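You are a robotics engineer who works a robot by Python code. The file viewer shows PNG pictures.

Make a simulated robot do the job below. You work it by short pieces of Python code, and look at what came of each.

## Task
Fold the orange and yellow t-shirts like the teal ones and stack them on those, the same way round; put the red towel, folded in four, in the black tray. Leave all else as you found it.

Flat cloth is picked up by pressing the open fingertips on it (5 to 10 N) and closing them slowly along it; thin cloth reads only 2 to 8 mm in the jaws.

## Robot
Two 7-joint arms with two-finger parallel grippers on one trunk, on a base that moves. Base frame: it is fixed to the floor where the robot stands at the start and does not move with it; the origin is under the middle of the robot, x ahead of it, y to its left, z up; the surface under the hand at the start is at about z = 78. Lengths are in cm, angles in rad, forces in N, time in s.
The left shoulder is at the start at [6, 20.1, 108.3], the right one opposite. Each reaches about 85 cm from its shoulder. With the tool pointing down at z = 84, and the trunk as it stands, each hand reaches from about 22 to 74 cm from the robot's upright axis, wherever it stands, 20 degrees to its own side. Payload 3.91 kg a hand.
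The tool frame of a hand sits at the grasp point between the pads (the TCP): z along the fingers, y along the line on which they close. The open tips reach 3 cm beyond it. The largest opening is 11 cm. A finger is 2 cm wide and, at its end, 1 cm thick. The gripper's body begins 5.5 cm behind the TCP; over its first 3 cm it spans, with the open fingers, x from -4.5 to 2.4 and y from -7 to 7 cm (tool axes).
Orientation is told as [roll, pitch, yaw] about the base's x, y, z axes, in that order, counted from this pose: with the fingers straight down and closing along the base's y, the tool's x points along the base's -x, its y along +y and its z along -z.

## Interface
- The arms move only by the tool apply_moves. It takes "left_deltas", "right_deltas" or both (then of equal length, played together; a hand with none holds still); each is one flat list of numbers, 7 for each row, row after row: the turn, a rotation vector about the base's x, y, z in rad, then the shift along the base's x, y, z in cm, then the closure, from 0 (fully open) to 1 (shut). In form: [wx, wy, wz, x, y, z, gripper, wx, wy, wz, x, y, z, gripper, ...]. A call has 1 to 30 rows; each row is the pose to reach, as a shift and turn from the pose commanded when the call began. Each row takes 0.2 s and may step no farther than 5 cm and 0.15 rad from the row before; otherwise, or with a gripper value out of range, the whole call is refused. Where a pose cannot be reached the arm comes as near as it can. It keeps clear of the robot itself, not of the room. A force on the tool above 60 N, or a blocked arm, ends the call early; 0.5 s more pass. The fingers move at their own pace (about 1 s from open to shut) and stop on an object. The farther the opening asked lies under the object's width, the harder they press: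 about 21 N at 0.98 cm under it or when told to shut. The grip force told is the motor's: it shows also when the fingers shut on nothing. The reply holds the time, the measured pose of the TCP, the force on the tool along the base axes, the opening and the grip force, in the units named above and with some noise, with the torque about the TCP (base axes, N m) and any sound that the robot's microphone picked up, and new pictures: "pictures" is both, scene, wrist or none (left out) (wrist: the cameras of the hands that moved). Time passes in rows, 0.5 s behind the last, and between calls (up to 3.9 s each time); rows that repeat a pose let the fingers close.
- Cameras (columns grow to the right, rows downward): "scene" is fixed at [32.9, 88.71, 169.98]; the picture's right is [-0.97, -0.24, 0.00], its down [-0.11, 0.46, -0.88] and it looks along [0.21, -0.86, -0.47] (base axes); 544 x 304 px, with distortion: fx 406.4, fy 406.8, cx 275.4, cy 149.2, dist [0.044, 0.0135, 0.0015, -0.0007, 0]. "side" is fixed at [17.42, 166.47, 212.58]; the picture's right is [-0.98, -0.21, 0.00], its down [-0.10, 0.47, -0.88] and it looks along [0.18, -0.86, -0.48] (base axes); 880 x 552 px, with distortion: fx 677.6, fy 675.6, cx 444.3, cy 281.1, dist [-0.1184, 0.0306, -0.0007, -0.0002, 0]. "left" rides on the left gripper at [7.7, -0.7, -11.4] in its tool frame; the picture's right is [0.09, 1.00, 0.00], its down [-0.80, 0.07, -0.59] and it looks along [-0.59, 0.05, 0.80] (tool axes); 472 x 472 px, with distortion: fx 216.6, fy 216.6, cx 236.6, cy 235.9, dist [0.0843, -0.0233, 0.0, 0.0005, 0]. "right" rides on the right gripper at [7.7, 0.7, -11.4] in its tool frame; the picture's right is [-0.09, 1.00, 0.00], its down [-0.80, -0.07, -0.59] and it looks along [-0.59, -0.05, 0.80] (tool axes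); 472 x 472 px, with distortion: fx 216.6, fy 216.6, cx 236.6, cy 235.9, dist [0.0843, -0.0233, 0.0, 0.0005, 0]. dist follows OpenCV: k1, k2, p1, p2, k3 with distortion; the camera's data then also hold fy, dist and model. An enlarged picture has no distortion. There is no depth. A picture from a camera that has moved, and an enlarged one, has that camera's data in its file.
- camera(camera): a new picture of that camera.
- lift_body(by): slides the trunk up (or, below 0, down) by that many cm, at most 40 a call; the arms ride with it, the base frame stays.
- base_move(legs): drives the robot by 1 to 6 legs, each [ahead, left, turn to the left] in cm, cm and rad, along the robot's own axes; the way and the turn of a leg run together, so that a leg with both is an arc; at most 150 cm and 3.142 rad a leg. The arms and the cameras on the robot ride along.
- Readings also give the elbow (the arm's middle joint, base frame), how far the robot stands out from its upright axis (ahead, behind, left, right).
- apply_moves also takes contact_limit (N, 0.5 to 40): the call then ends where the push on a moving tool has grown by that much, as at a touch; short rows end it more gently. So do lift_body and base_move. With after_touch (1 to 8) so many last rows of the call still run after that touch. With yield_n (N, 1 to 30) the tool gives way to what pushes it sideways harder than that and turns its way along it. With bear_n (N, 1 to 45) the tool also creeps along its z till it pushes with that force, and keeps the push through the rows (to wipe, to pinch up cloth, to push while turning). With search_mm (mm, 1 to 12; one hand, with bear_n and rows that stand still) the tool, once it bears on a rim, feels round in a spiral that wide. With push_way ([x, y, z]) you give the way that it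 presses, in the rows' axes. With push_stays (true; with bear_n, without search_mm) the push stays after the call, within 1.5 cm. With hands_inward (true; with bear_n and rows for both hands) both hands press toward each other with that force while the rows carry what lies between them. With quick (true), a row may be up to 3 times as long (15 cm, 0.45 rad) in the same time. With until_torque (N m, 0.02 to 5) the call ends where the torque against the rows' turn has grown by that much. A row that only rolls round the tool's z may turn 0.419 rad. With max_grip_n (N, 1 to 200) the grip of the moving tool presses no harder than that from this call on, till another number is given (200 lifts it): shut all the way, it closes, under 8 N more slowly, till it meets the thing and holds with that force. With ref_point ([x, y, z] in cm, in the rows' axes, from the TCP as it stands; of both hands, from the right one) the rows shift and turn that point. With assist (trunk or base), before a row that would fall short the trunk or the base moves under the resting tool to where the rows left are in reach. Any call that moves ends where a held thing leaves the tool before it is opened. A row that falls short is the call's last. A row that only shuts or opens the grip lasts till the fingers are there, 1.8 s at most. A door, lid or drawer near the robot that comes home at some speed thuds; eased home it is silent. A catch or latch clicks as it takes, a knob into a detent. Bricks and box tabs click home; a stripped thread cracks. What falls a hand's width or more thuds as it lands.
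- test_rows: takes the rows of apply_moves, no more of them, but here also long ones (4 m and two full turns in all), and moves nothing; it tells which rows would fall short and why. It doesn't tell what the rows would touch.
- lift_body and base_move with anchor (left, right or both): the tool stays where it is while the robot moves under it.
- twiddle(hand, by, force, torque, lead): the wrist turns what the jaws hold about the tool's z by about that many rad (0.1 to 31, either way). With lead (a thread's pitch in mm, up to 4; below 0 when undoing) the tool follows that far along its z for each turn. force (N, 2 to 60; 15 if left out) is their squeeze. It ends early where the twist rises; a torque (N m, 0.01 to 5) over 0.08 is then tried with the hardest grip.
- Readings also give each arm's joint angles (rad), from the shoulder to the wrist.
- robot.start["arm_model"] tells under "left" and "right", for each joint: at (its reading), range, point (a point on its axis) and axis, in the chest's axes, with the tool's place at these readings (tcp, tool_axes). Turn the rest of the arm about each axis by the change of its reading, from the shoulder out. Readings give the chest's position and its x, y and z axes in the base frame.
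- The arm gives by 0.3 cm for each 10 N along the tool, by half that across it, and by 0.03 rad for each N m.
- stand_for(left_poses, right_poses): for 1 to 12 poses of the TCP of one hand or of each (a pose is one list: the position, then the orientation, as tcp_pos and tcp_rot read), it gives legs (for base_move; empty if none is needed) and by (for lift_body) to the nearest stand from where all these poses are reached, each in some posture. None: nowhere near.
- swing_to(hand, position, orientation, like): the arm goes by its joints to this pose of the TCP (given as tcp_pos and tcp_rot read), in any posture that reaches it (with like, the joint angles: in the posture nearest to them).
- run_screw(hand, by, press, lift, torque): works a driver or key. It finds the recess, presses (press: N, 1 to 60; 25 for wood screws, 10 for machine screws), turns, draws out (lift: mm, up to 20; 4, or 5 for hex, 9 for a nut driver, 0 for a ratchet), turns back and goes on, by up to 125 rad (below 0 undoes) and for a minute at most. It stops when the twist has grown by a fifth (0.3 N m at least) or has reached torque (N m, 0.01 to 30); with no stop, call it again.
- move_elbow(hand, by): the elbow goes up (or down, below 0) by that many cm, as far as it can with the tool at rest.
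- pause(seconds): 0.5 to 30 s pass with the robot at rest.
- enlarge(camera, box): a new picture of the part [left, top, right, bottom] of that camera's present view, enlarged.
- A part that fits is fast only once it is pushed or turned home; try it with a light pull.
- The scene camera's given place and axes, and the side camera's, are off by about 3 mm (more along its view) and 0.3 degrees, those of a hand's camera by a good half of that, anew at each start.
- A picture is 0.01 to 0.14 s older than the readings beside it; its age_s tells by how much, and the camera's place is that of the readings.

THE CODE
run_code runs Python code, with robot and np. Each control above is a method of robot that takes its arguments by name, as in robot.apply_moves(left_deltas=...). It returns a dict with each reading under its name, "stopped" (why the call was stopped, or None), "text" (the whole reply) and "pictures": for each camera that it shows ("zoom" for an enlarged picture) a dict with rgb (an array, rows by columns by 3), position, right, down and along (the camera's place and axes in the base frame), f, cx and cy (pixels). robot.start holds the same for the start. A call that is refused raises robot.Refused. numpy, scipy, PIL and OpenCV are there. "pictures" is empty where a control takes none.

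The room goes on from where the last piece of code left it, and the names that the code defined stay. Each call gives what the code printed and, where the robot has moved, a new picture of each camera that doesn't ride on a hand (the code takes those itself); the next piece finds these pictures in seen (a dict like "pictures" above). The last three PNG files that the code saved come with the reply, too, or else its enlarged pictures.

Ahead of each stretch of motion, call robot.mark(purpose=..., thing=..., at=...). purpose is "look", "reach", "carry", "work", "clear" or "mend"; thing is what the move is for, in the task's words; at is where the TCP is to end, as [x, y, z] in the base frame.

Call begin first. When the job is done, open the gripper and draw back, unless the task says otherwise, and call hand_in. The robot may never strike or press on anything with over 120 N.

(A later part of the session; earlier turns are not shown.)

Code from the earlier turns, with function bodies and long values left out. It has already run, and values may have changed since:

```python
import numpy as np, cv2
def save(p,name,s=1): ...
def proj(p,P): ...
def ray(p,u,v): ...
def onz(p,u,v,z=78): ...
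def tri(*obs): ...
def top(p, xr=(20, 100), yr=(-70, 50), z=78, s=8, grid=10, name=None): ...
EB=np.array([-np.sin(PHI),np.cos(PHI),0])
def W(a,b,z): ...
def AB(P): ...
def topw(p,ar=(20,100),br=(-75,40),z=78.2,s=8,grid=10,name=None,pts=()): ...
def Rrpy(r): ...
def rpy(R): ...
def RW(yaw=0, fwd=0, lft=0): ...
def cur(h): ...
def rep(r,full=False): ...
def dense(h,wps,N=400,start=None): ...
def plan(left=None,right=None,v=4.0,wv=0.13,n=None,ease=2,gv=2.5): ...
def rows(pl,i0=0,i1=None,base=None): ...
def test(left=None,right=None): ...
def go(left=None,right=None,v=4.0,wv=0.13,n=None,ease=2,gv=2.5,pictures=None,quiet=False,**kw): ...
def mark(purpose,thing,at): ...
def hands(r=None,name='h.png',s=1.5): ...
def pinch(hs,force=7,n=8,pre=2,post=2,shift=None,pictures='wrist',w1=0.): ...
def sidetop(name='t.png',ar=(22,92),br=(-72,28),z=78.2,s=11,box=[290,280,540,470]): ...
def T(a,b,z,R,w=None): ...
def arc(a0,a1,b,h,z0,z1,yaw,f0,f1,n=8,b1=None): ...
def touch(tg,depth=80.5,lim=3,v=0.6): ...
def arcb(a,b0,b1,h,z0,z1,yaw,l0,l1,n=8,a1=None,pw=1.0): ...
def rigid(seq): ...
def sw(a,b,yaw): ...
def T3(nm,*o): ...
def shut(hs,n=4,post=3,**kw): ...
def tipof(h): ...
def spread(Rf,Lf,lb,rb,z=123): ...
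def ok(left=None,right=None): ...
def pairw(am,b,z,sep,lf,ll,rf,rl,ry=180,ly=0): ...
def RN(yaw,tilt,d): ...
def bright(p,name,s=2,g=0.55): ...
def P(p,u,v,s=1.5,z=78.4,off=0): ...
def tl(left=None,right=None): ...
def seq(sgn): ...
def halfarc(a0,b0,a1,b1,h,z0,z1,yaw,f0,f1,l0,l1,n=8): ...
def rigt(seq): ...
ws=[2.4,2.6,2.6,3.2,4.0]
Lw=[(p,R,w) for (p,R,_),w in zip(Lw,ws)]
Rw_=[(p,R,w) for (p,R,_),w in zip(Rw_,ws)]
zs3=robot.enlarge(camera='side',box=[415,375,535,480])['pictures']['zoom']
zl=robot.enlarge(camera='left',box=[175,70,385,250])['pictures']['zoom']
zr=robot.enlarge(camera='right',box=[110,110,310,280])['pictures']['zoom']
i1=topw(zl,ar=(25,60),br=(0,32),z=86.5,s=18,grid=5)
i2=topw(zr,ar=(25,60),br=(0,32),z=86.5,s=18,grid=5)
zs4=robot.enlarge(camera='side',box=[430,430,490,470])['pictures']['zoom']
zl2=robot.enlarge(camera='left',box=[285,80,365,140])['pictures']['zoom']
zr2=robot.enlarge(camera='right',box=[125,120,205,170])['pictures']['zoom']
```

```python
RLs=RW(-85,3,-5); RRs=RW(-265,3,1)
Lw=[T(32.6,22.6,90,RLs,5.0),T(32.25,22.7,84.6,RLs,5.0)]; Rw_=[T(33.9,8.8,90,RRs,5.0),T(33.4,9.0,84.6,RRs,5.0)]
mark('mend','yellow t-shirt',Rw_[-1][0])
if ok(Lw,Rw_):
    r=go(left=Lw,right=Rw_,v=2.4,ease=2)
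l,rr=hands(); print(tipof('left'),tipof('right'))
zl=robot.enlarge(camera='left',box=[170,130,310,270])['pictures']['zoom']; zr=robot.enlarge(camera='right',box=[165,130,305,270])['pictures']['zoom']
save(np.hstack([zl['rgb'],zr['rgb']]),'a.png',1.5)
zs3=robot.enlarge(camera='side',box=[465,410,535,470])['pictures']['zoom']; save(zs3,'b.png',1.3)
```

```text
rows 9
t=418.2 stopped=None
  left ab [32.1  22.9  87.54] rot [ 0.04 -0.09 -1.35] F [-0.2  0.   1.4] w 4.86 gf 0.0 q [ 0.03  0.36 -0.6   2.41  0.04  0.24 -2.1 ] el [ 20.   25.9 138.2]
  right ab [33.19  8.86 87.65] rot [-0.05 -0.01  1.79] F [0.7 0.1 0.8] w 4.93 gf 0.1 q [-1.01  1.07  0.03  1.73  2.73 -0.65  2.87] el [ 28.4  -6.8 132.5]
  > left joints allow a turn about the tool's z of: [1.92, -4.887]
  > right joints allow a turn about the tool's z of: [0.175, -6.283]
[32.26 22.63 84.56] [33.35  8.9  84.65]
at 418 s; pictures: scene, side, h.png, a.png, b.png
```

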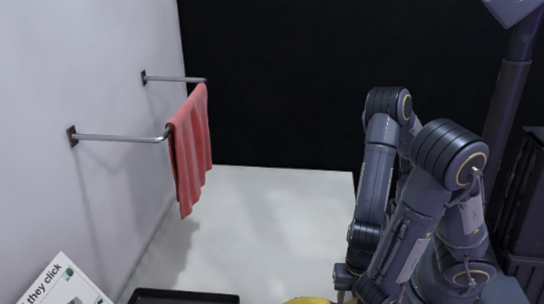

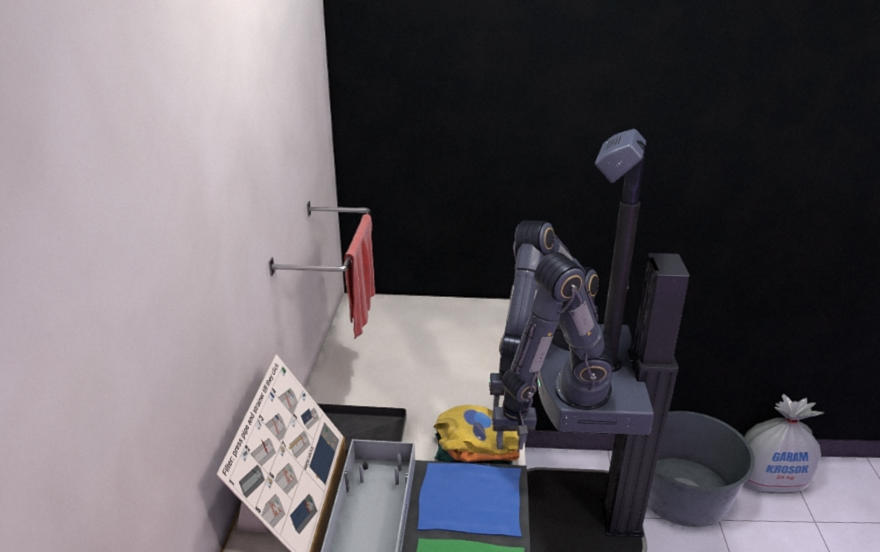

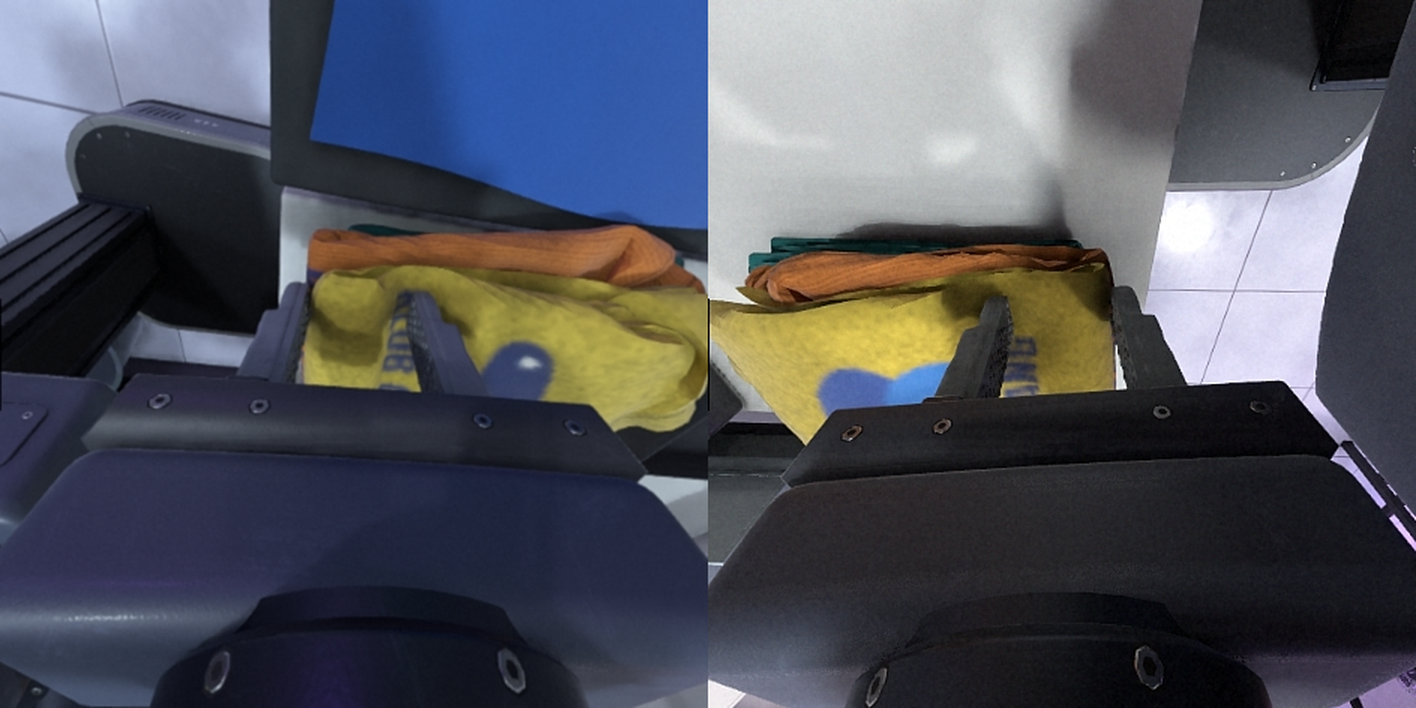

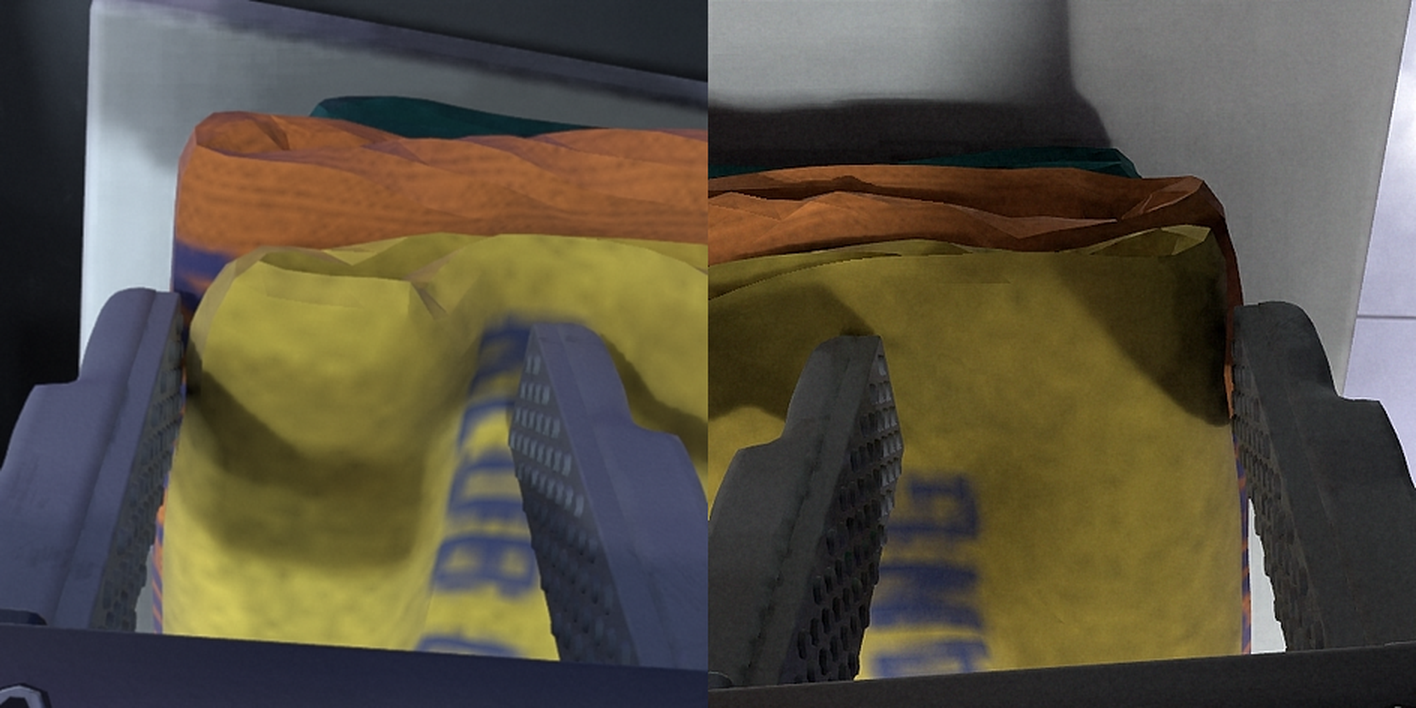

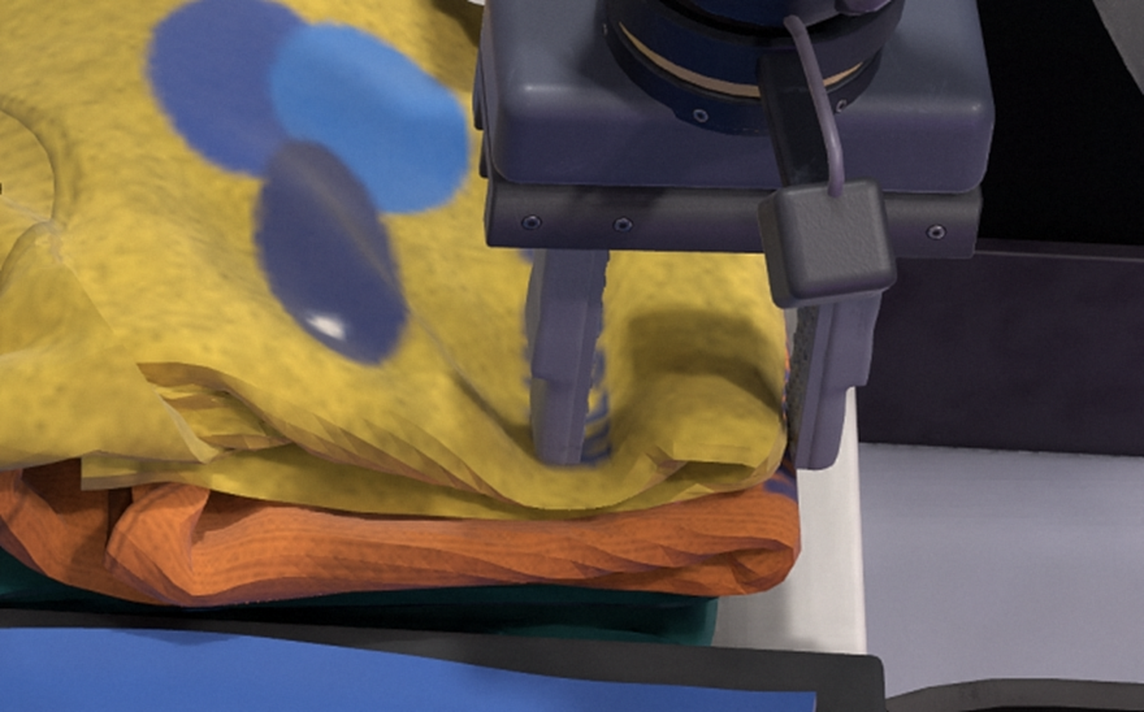

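```python
Lw=[T(34.15,22.85,84.45,RLs,0.0)]; Rw_=[T(35.3,9.15,84.45,RRs,0.0)]
r=go(left=Lw,right=Rw_,n=9,ease=0,quiet=True)
r=shut(['left','right'],n=1,post=1,pictures='wrist')
l,rr=hands(r); print(tipof('left'),tipof('right'))
zl=robot.enlarge(camera='left',box=[170,130,310,270])['pictures']['zoom']; zr=robot.enlarge(camera='right',box=[165,130,305,270])['pictures']['zoom']
save(np.hstack([zl['rgb'],zr['rgb']]),'a.png',1.5)
zs3=robot.enlarge(camera='side',box=[465,410,535,470])['pictures']['zoom']; save(zs3,'b.png',1.3)
```

```text
t=421.3 stopped=None
  left ab [33.99 23.05 87.47] rot [ 0.04 -0.09 -1.36] F [-0.6 -1.4  2.8] w 0.86 gf 16.7 q [ 0.01  0.39 -0.59  2.36  0.04  0.27 -2.08] el [ 21.1  25.6 137.9]
  right ab [35.15  9.1  87.5 ] rot [-0.05 -0.02  1.79] F [-0.8  0.4  2.6] w 0.98 gf 21.1 q [-0.96  1.09  0.04  1.68  2.72 -0.67  2.83] el [ 29.8  -6.9 131.8]
  > left joints allow a turn about the tool's z of: [1.92, -4.712]
  > right joints allow a turn about the tool's z of: [0.175, -6.283]
[34.14 22.8  84.48] [35.3   9.16 84.5 ]
at 423 s; pictures: scene, side, h.png, a.png, b.png
```

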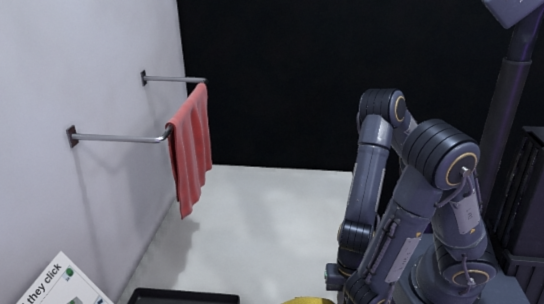

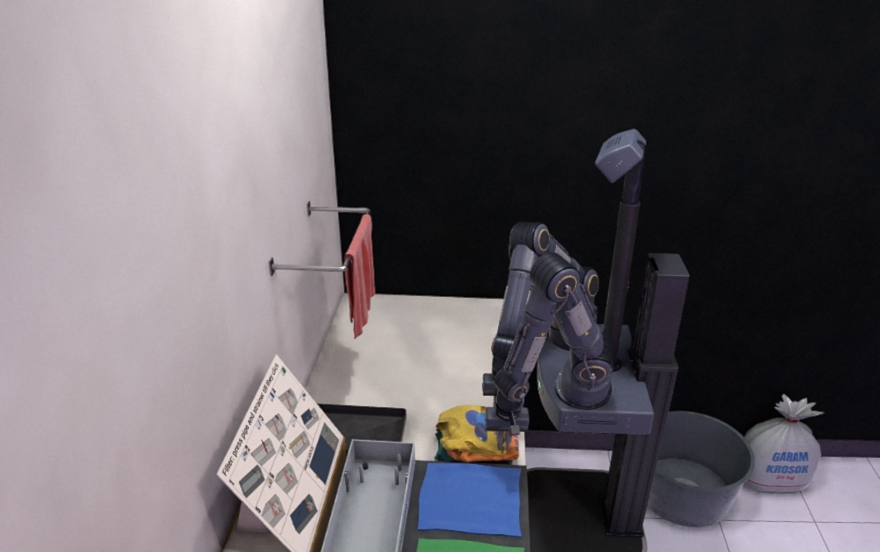

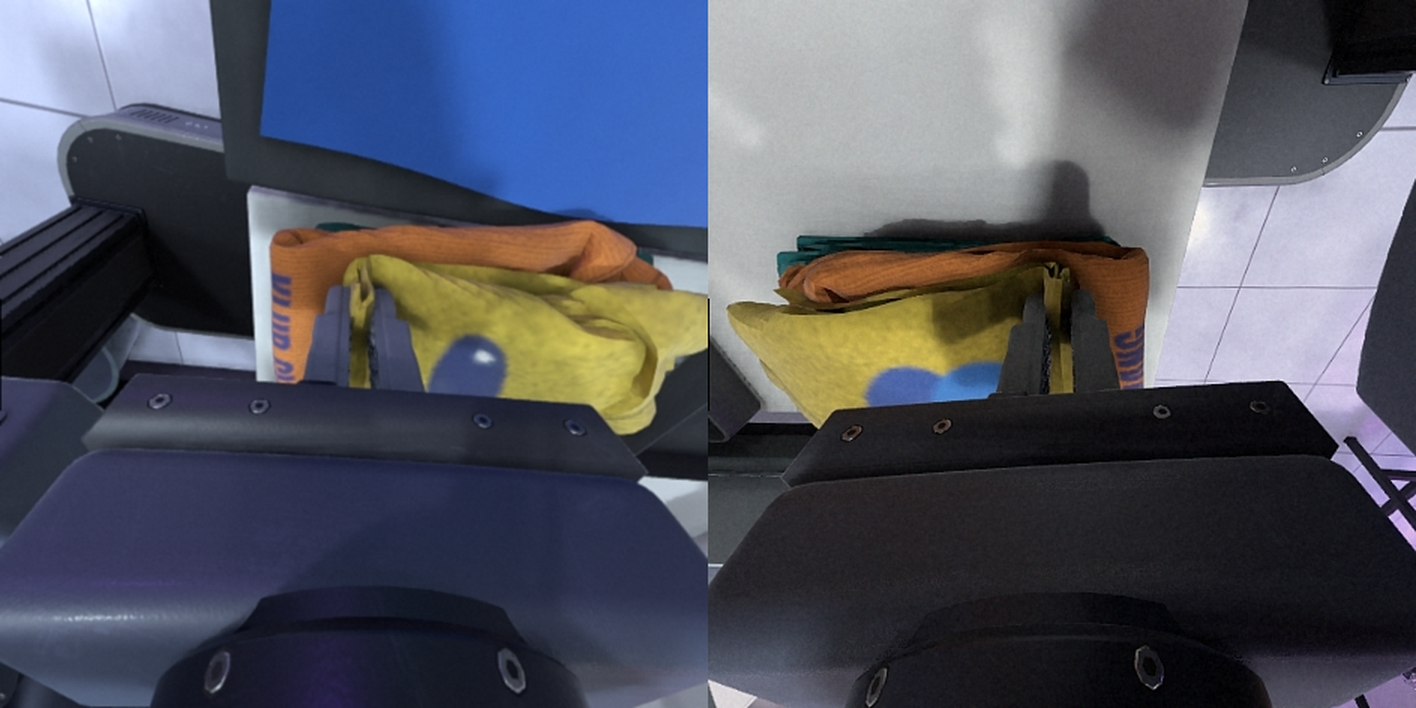

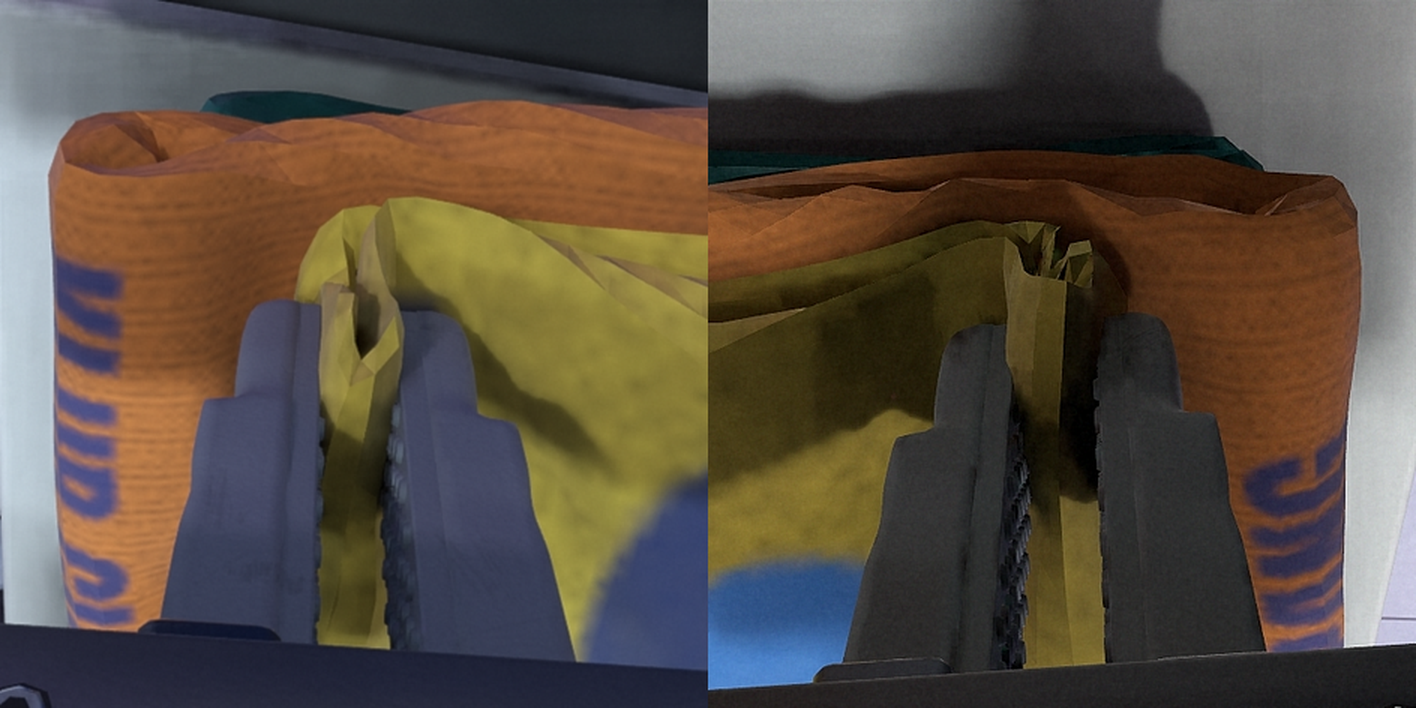

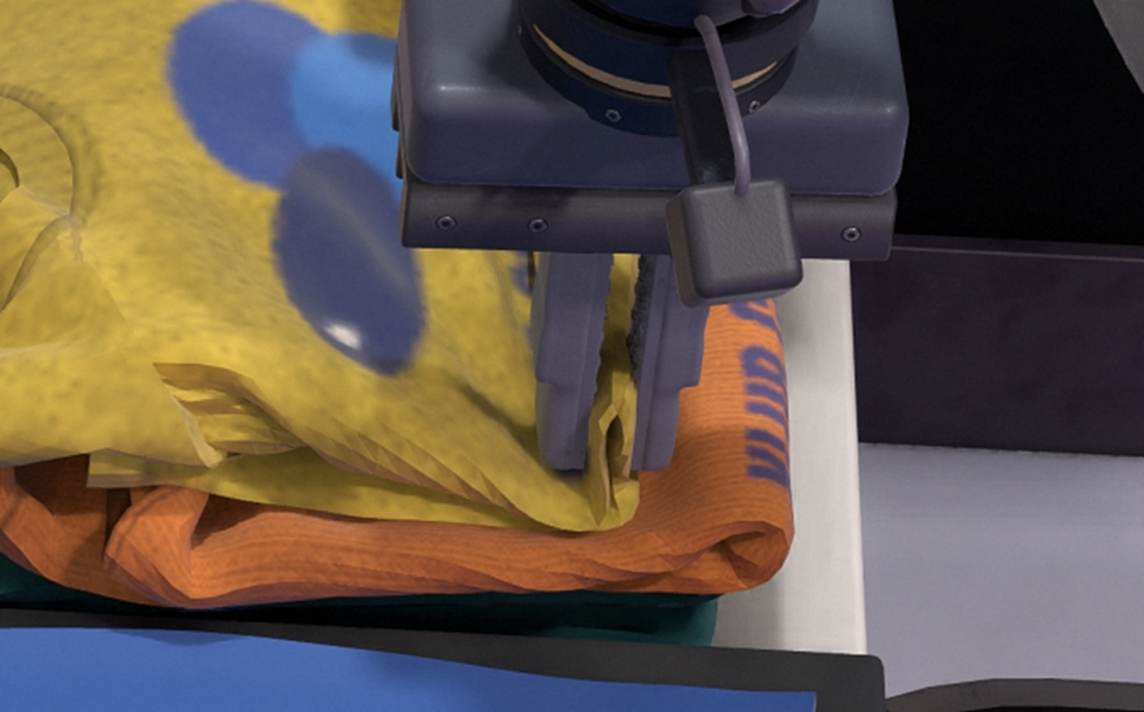

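```python
Lw,Rw_=rigt([(35.8,16.1,87,0,3),(38.5,16.3,90,0,9),(43,16.6,93.5,0,15),(48,17,97.5,0,19),(52,17.1,101.5,0,21),(54,17,106.5,0,20)])
mark('mend','yellow t-shirt',Rw_[-1][0])
if ok(Lw,Rw_):
    r=go(left=Lw,right=Rw_,v=1.9,wv=0.08,ease=2)
l,rr=hands(); print(tipof('left'),tipof('right'))
zs3=robot.enlarge(camera='side',box=[405,365,525,470])['pictures']['zoom']; save(zs3,'b.png',1.5)
```

```text
rows 18
t=427.8 stopped=None
  left ab [ 52.31  24.08 109.17] rot [ 0.4  -0.08 -1.38] F [-0.1 -0.8 -0.1] w 0.83 gf 16.0 q [-0.43  0.14 -0.67  1.8  -0.13  0.77 -1.72] el [ 12.8  23.3 140.7]
  right ab [ 53.42  10.09 109.15] rot [-0.41 -0.01  1.8 ] F [ 0.2  0.2 -0.5] w 0.93 gf 20.4 q [-0.9   0.91 -0.02  1.18  2.59 -1.08  2.57] el [ 29.9 -12.1 135.3]
  > left joints allow a turn about the tool's z of: [1.222, -5.585]
  > right joints allow a turn about the tool's z of: [0.524, -5.76]
[ 53.47  23.92 106.41] [ 54.6   10.23 106.39]
at 428 s; pictures: scene, side, h.png, b.png
```

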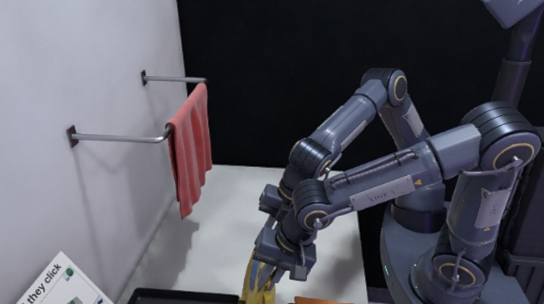

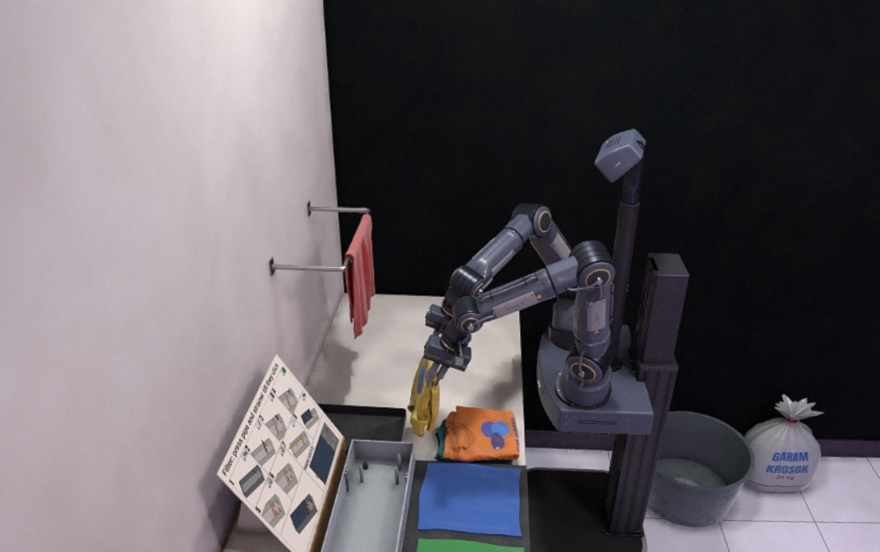

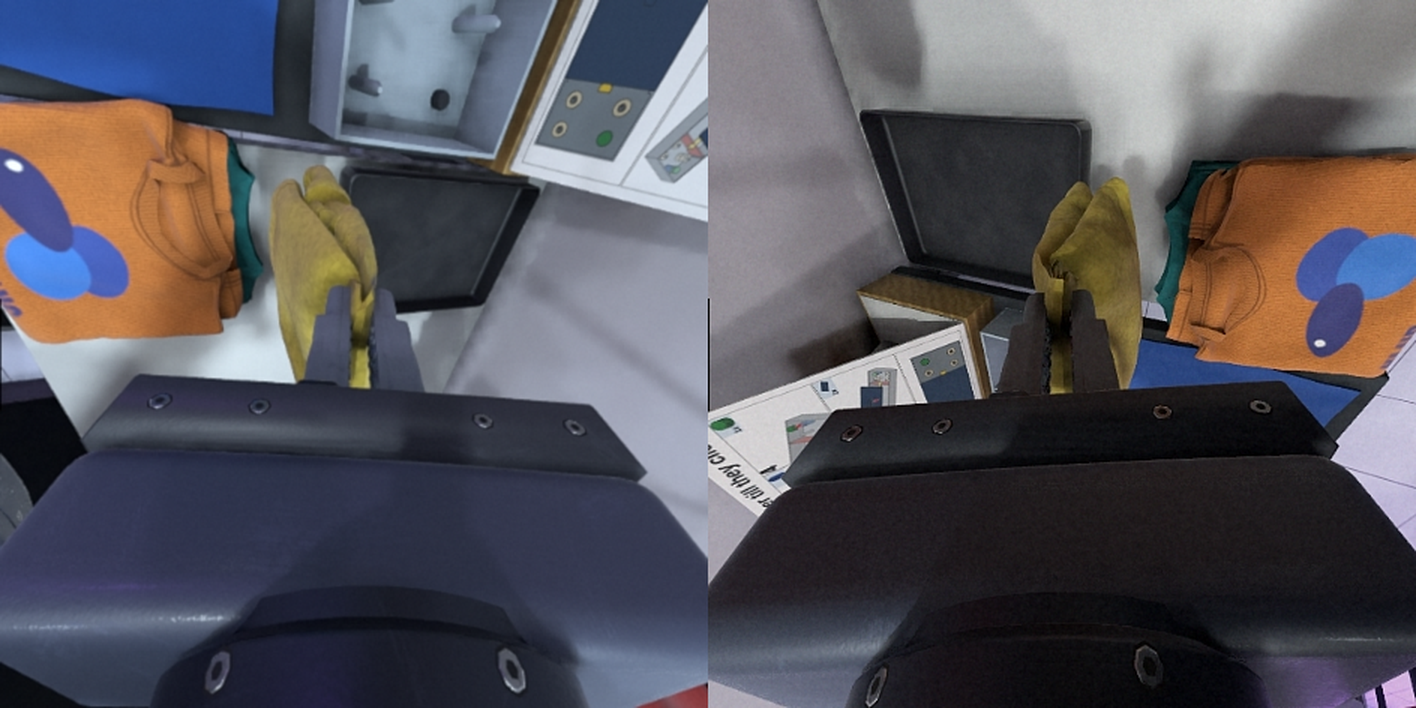

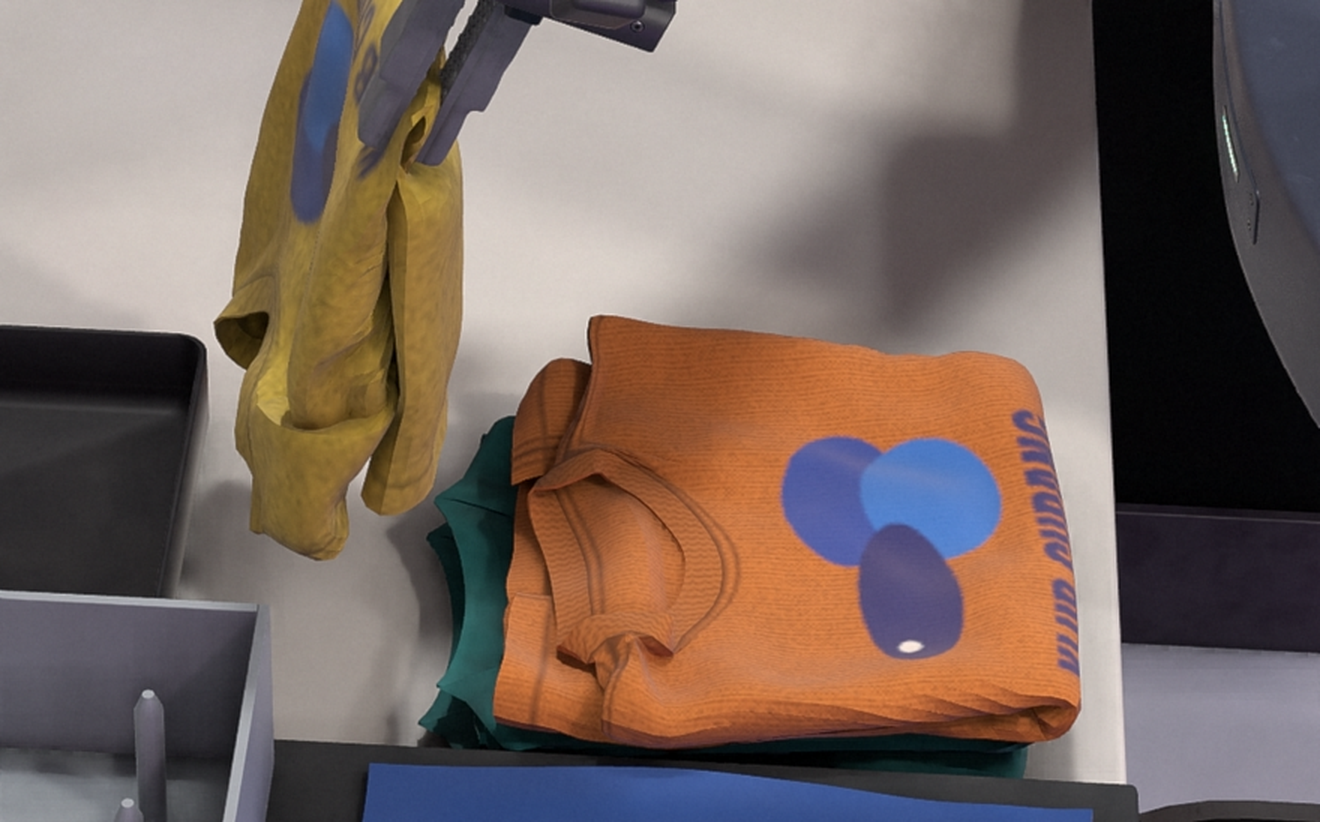

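```python
l,rr=hands(); print(tipof('left'),tipof('right'))
zs3=robot.enlarge(camera='side',box=[405,365,525,470])['pictures']['zoom']; save(zs3,'b.png',1.5)
i0=topw(zs3,ar=(25,60),br=(0,32),z=84.3,s=14,grid=5); i1=topw(l,ar=(25,60),br=(0,32),z=84.3,s=14,grid=5); i2=topw(rr,ar=(25,60),br=(0,32),z=84.3,s=14,grid=5)
save(np.hstack([i0,i1,i2]),'t.png')
```

```text
[ 53.47  23.92 106.41] [ 54.6   10.23 106.39]
at 428 s; pictures: h.png, b.png, t.png
```

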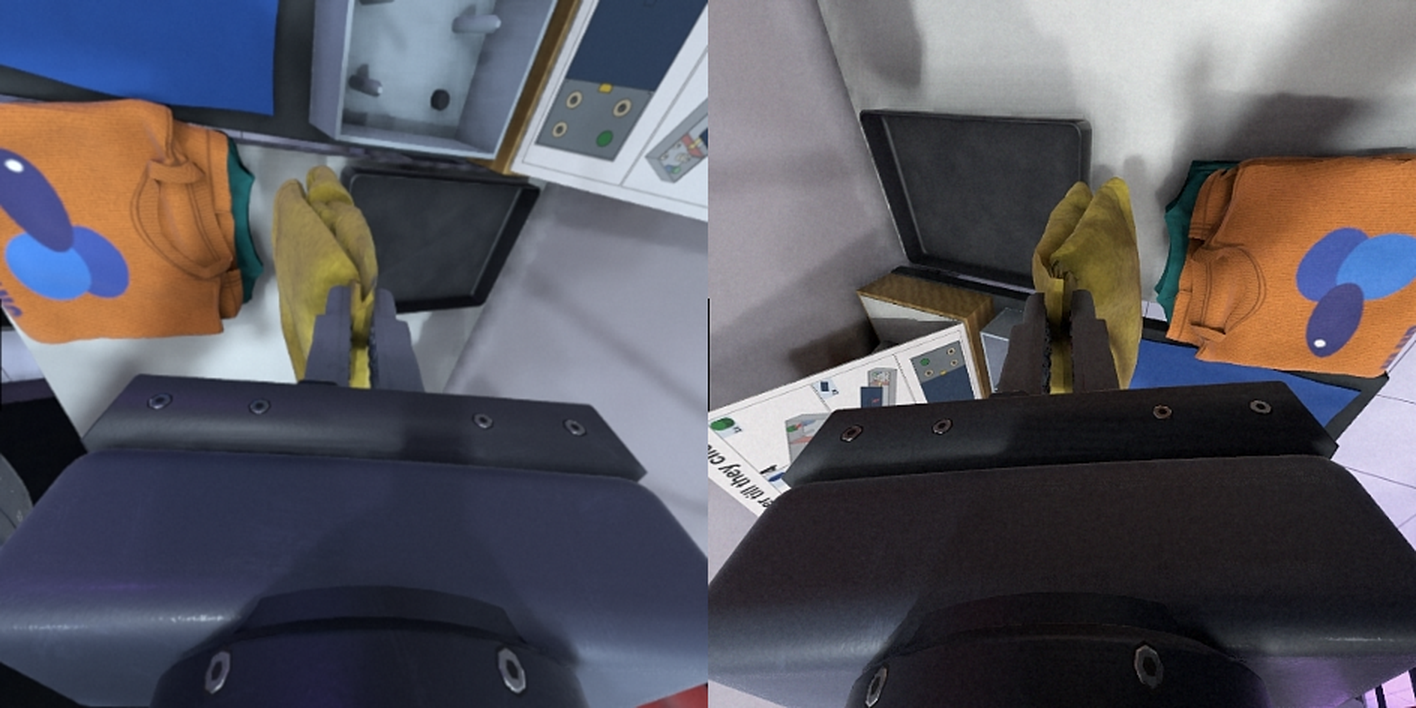

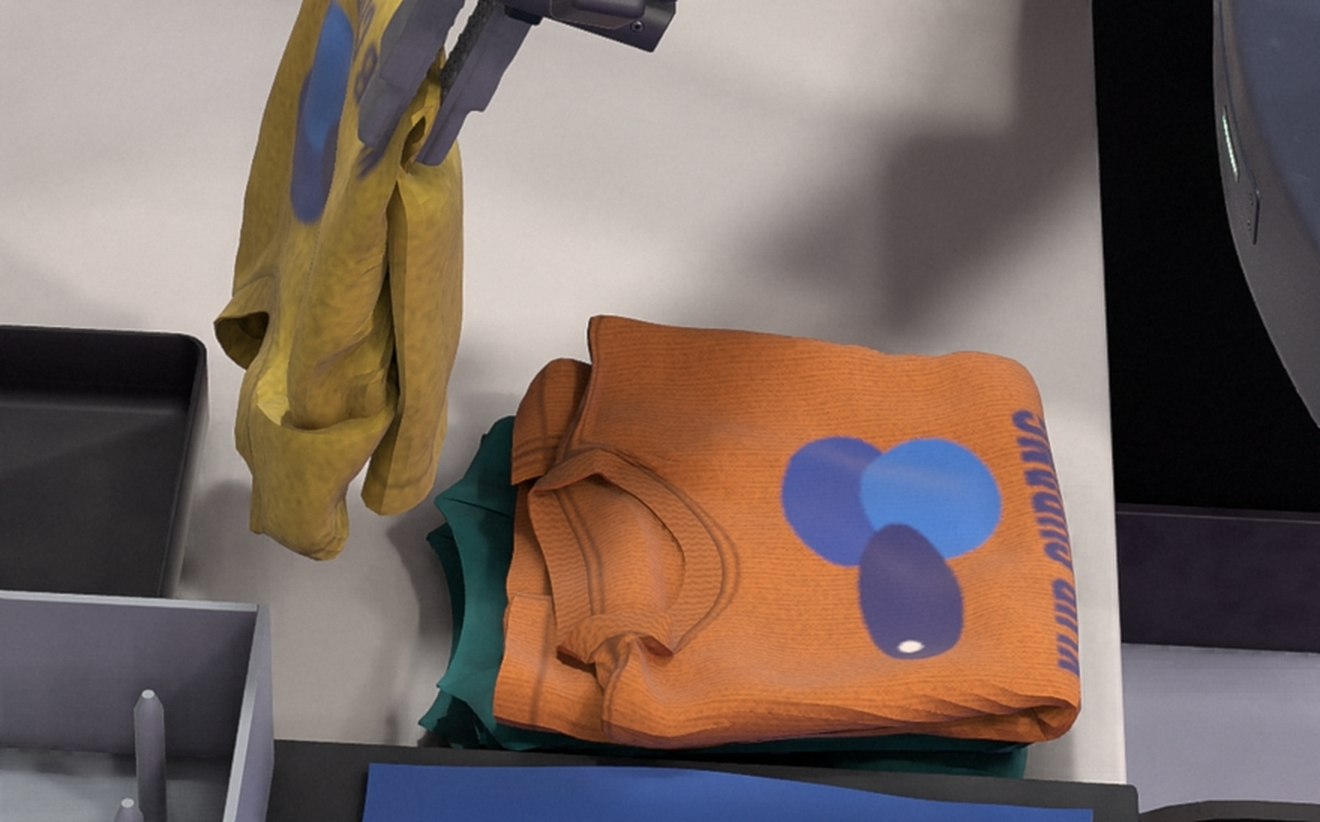

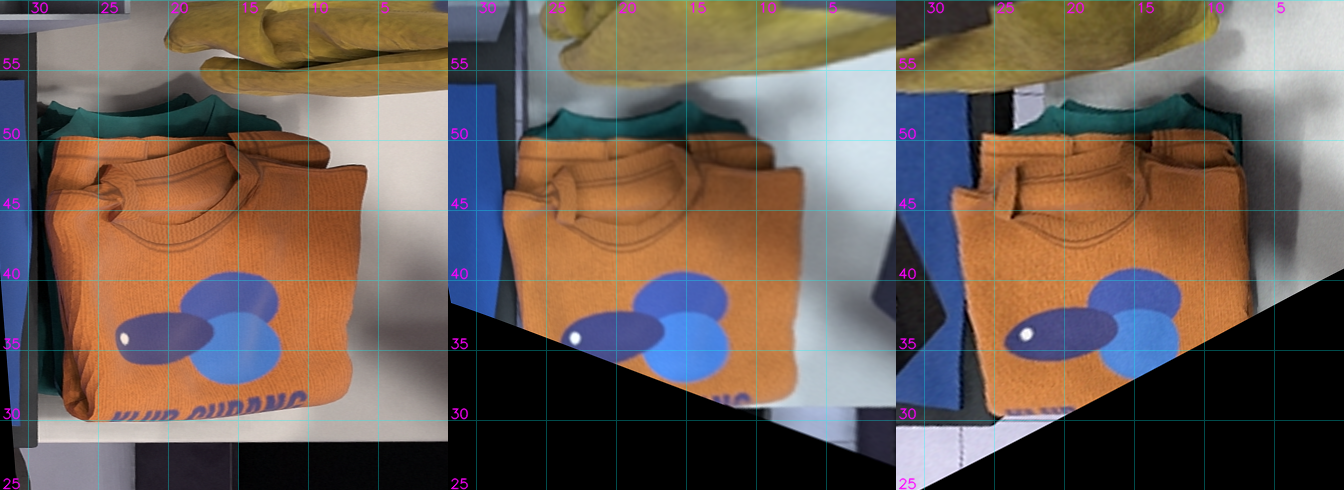

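```python
zl=robot.enlarge(camera='left',box=[170,95,290,215])['pictures']['zoom']; zr=robot.enlarge(camera='right',box=[195,100,315,220])['pictures']['zoom']
save(np.hstack([zl['rgb'],zr['rgb']]),'a.png',1.5)
zs4=robot.enlarge(camera='side',box=[400,370,460,445])['pictures']['zoom']; save(zs4,'b.png',1.5)
T3('hem L',(zs3,385/1.5,513/1.5),(l,291/1.5,181/1.5))
T3('sh L',(zs3,328/1.5,558/1.5),(l,318/1.5,168/1.5))
def atb(p,u,v,bs):
    d=ray(p,u,v); o=p['position']
    return [AB(o+d*(b-AB(o)[1])/(d@EB)).round(1).tolist() for b in bs]
print('neckR',atb(zs3,235/1.5,365/1.5,(12,13,14)),'neckL',atb(zs3,252/1.5,531/1.5,(20,21,22)))
print('hemR',atb(rr,(1120-708)/1.5,178/1.5,(8,8.5,9)),'shR',atb(rr,(1080-708)/1.5,182/1.5,(8,8.5,9)))
```

```text
hem L [54.03 25.52 91.23] [0.12 0.12]
sh L [56.2  26.4  89.99] [0.17 0.17]
neckR [[61.1, 12.0, 86.1], [61.0, 13.0, 87.0], [60.8, 14.0, 87.8]] neckL [[59.6, 20.0, 85.2], [59.4, 21.0, 86.1], [59.3, 22.0, 87.0]]
hemR [[56.7, 8.0, 89.4], [57.4, 8.5, 87.0], [58.0, 9.0, 84.6]] shR [[59.4, 8.0, 91.7], [60.2, 8.5, 89.5], [61.0, 9.0, 87.3]]
at 428 s; pictures: a.png, b.png
```

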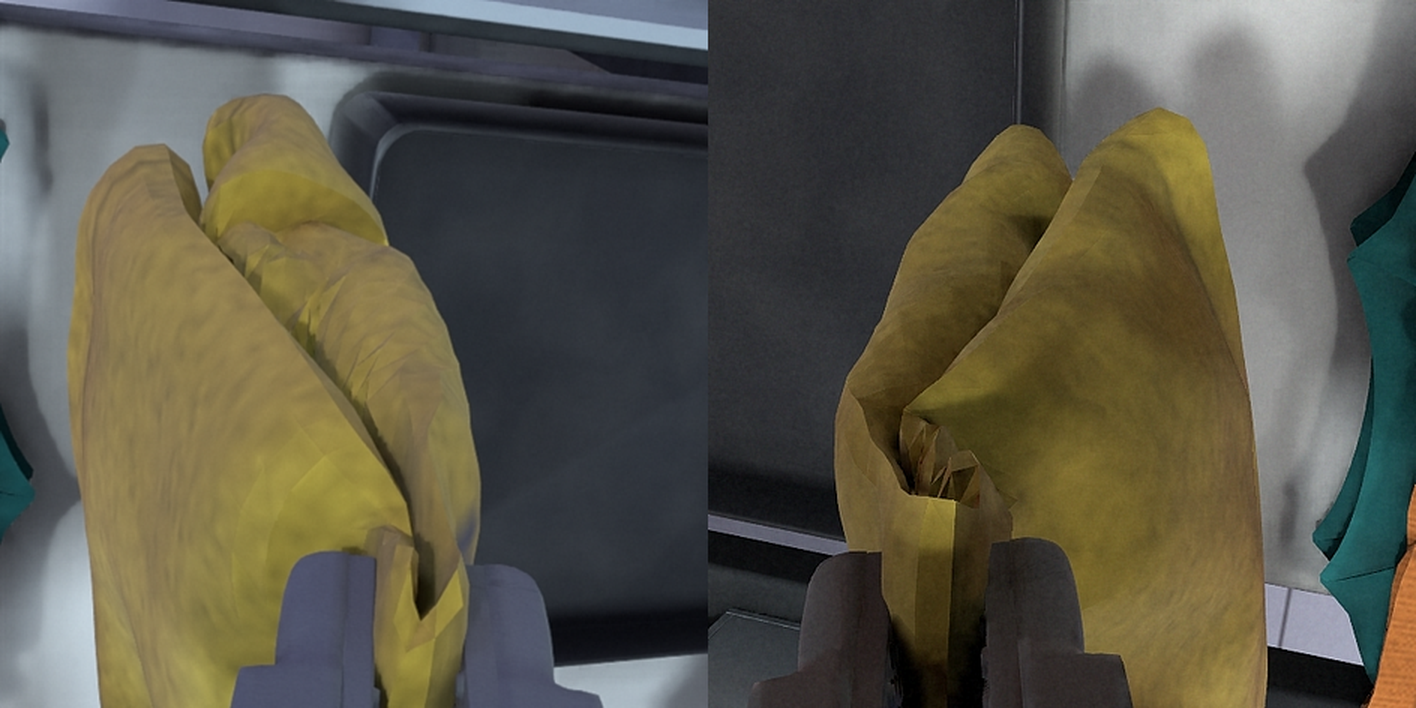

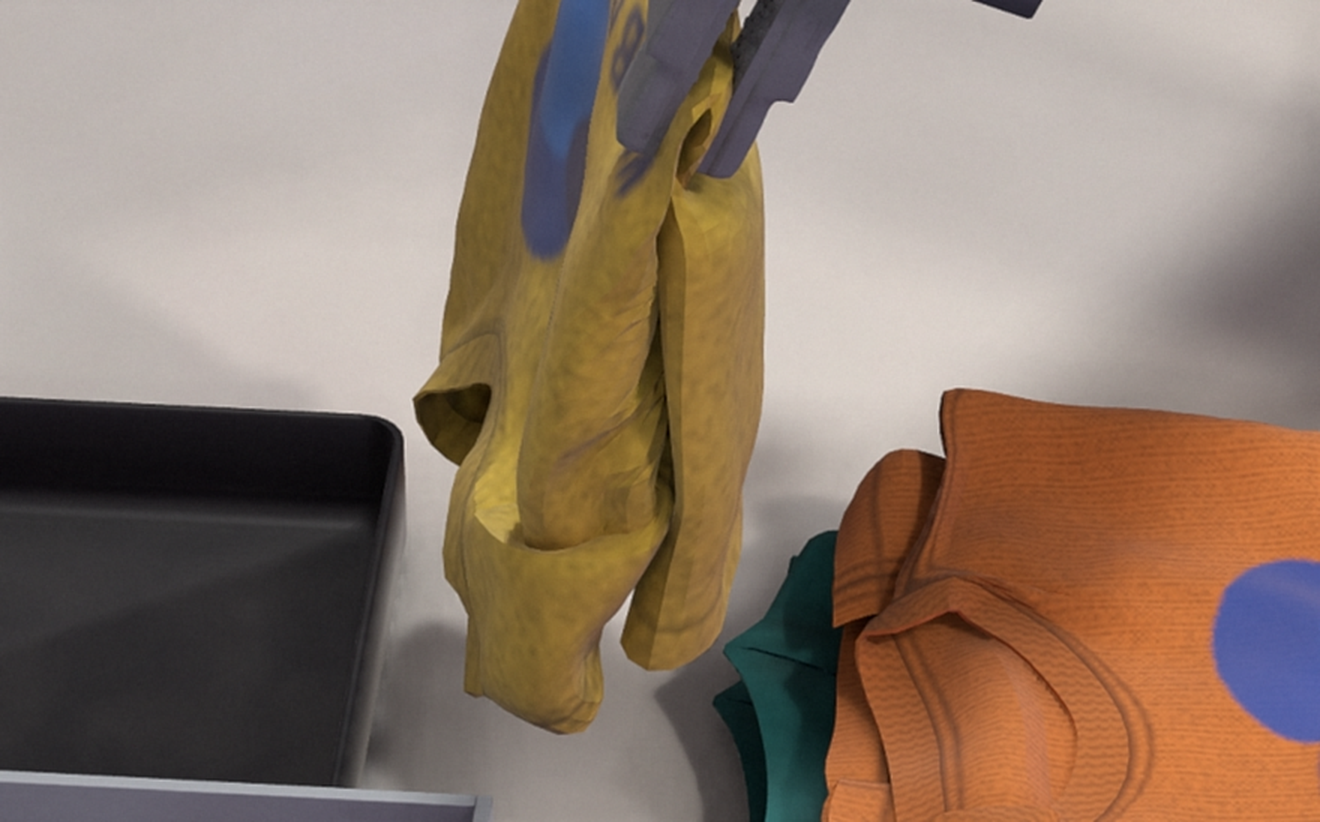

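```python
path=[(50.5,17.1,104.5,0,1),(48.3,17.1,102.2,0,2),(47.4,17.1,99.7,0,2),(44.8,16.9,97.8,0,1),(41.5,16.6,95.7,0,-1),(38.6,16.4,93.0,0,-3),(36.5,16.2,90.1,0,-4),(35.3,16.1,87.5,0,-5),(35.0,16.1,86.1,0,-6)]
LwA,RwA=rigt(path)
mark('carry','folded yellow t-shirt',RwA[-1][0])
if ok(LwA,RwA):
    r=go(left=LwA[:5],right=RwA[:5],v=1.6,wv=0.09,ease=1)
l,rr=hands(); print(tipof('left'),tipof('right'))
zs3=robot.enlarge(camera='side',box=[405,365,525,470])['pictures']['zoom']; save(zs3,'b.png',1.5)
```

```text
rows 12
t=431.0 stopped=None
  left ab [39.81 23.58 98.51] rot [ 0.37 -0.09 -1.38] F [ 0.1 -0.5  0.2] w 0.83 gf 16.0 q [-0.34 -0.03 -0.74  2.33 -0.31  0.39 -1.71] el [  7.3  24.9 140.2]
  right ab [40.98  9.56 98.5 ] rot [-0.39 -0.01  1.8 ] F [0.6 0.1 0.2] w 0.93 gf 20.2 q [-1.09  0.88 -0.06  1.67  2.5  -0.76  2.97] el [ 25.2 -10.9 136.8]
  > left joints allow a turn about the tool's z of: [2.094, -4.712]
  > right joints allow a turn about the tool's z of: [0.175, -6.283]
[40.91 23.4  95.73] [42.1   9.71 95.72]
at 431 s; pictures: scene, side, h.png, b.png
```

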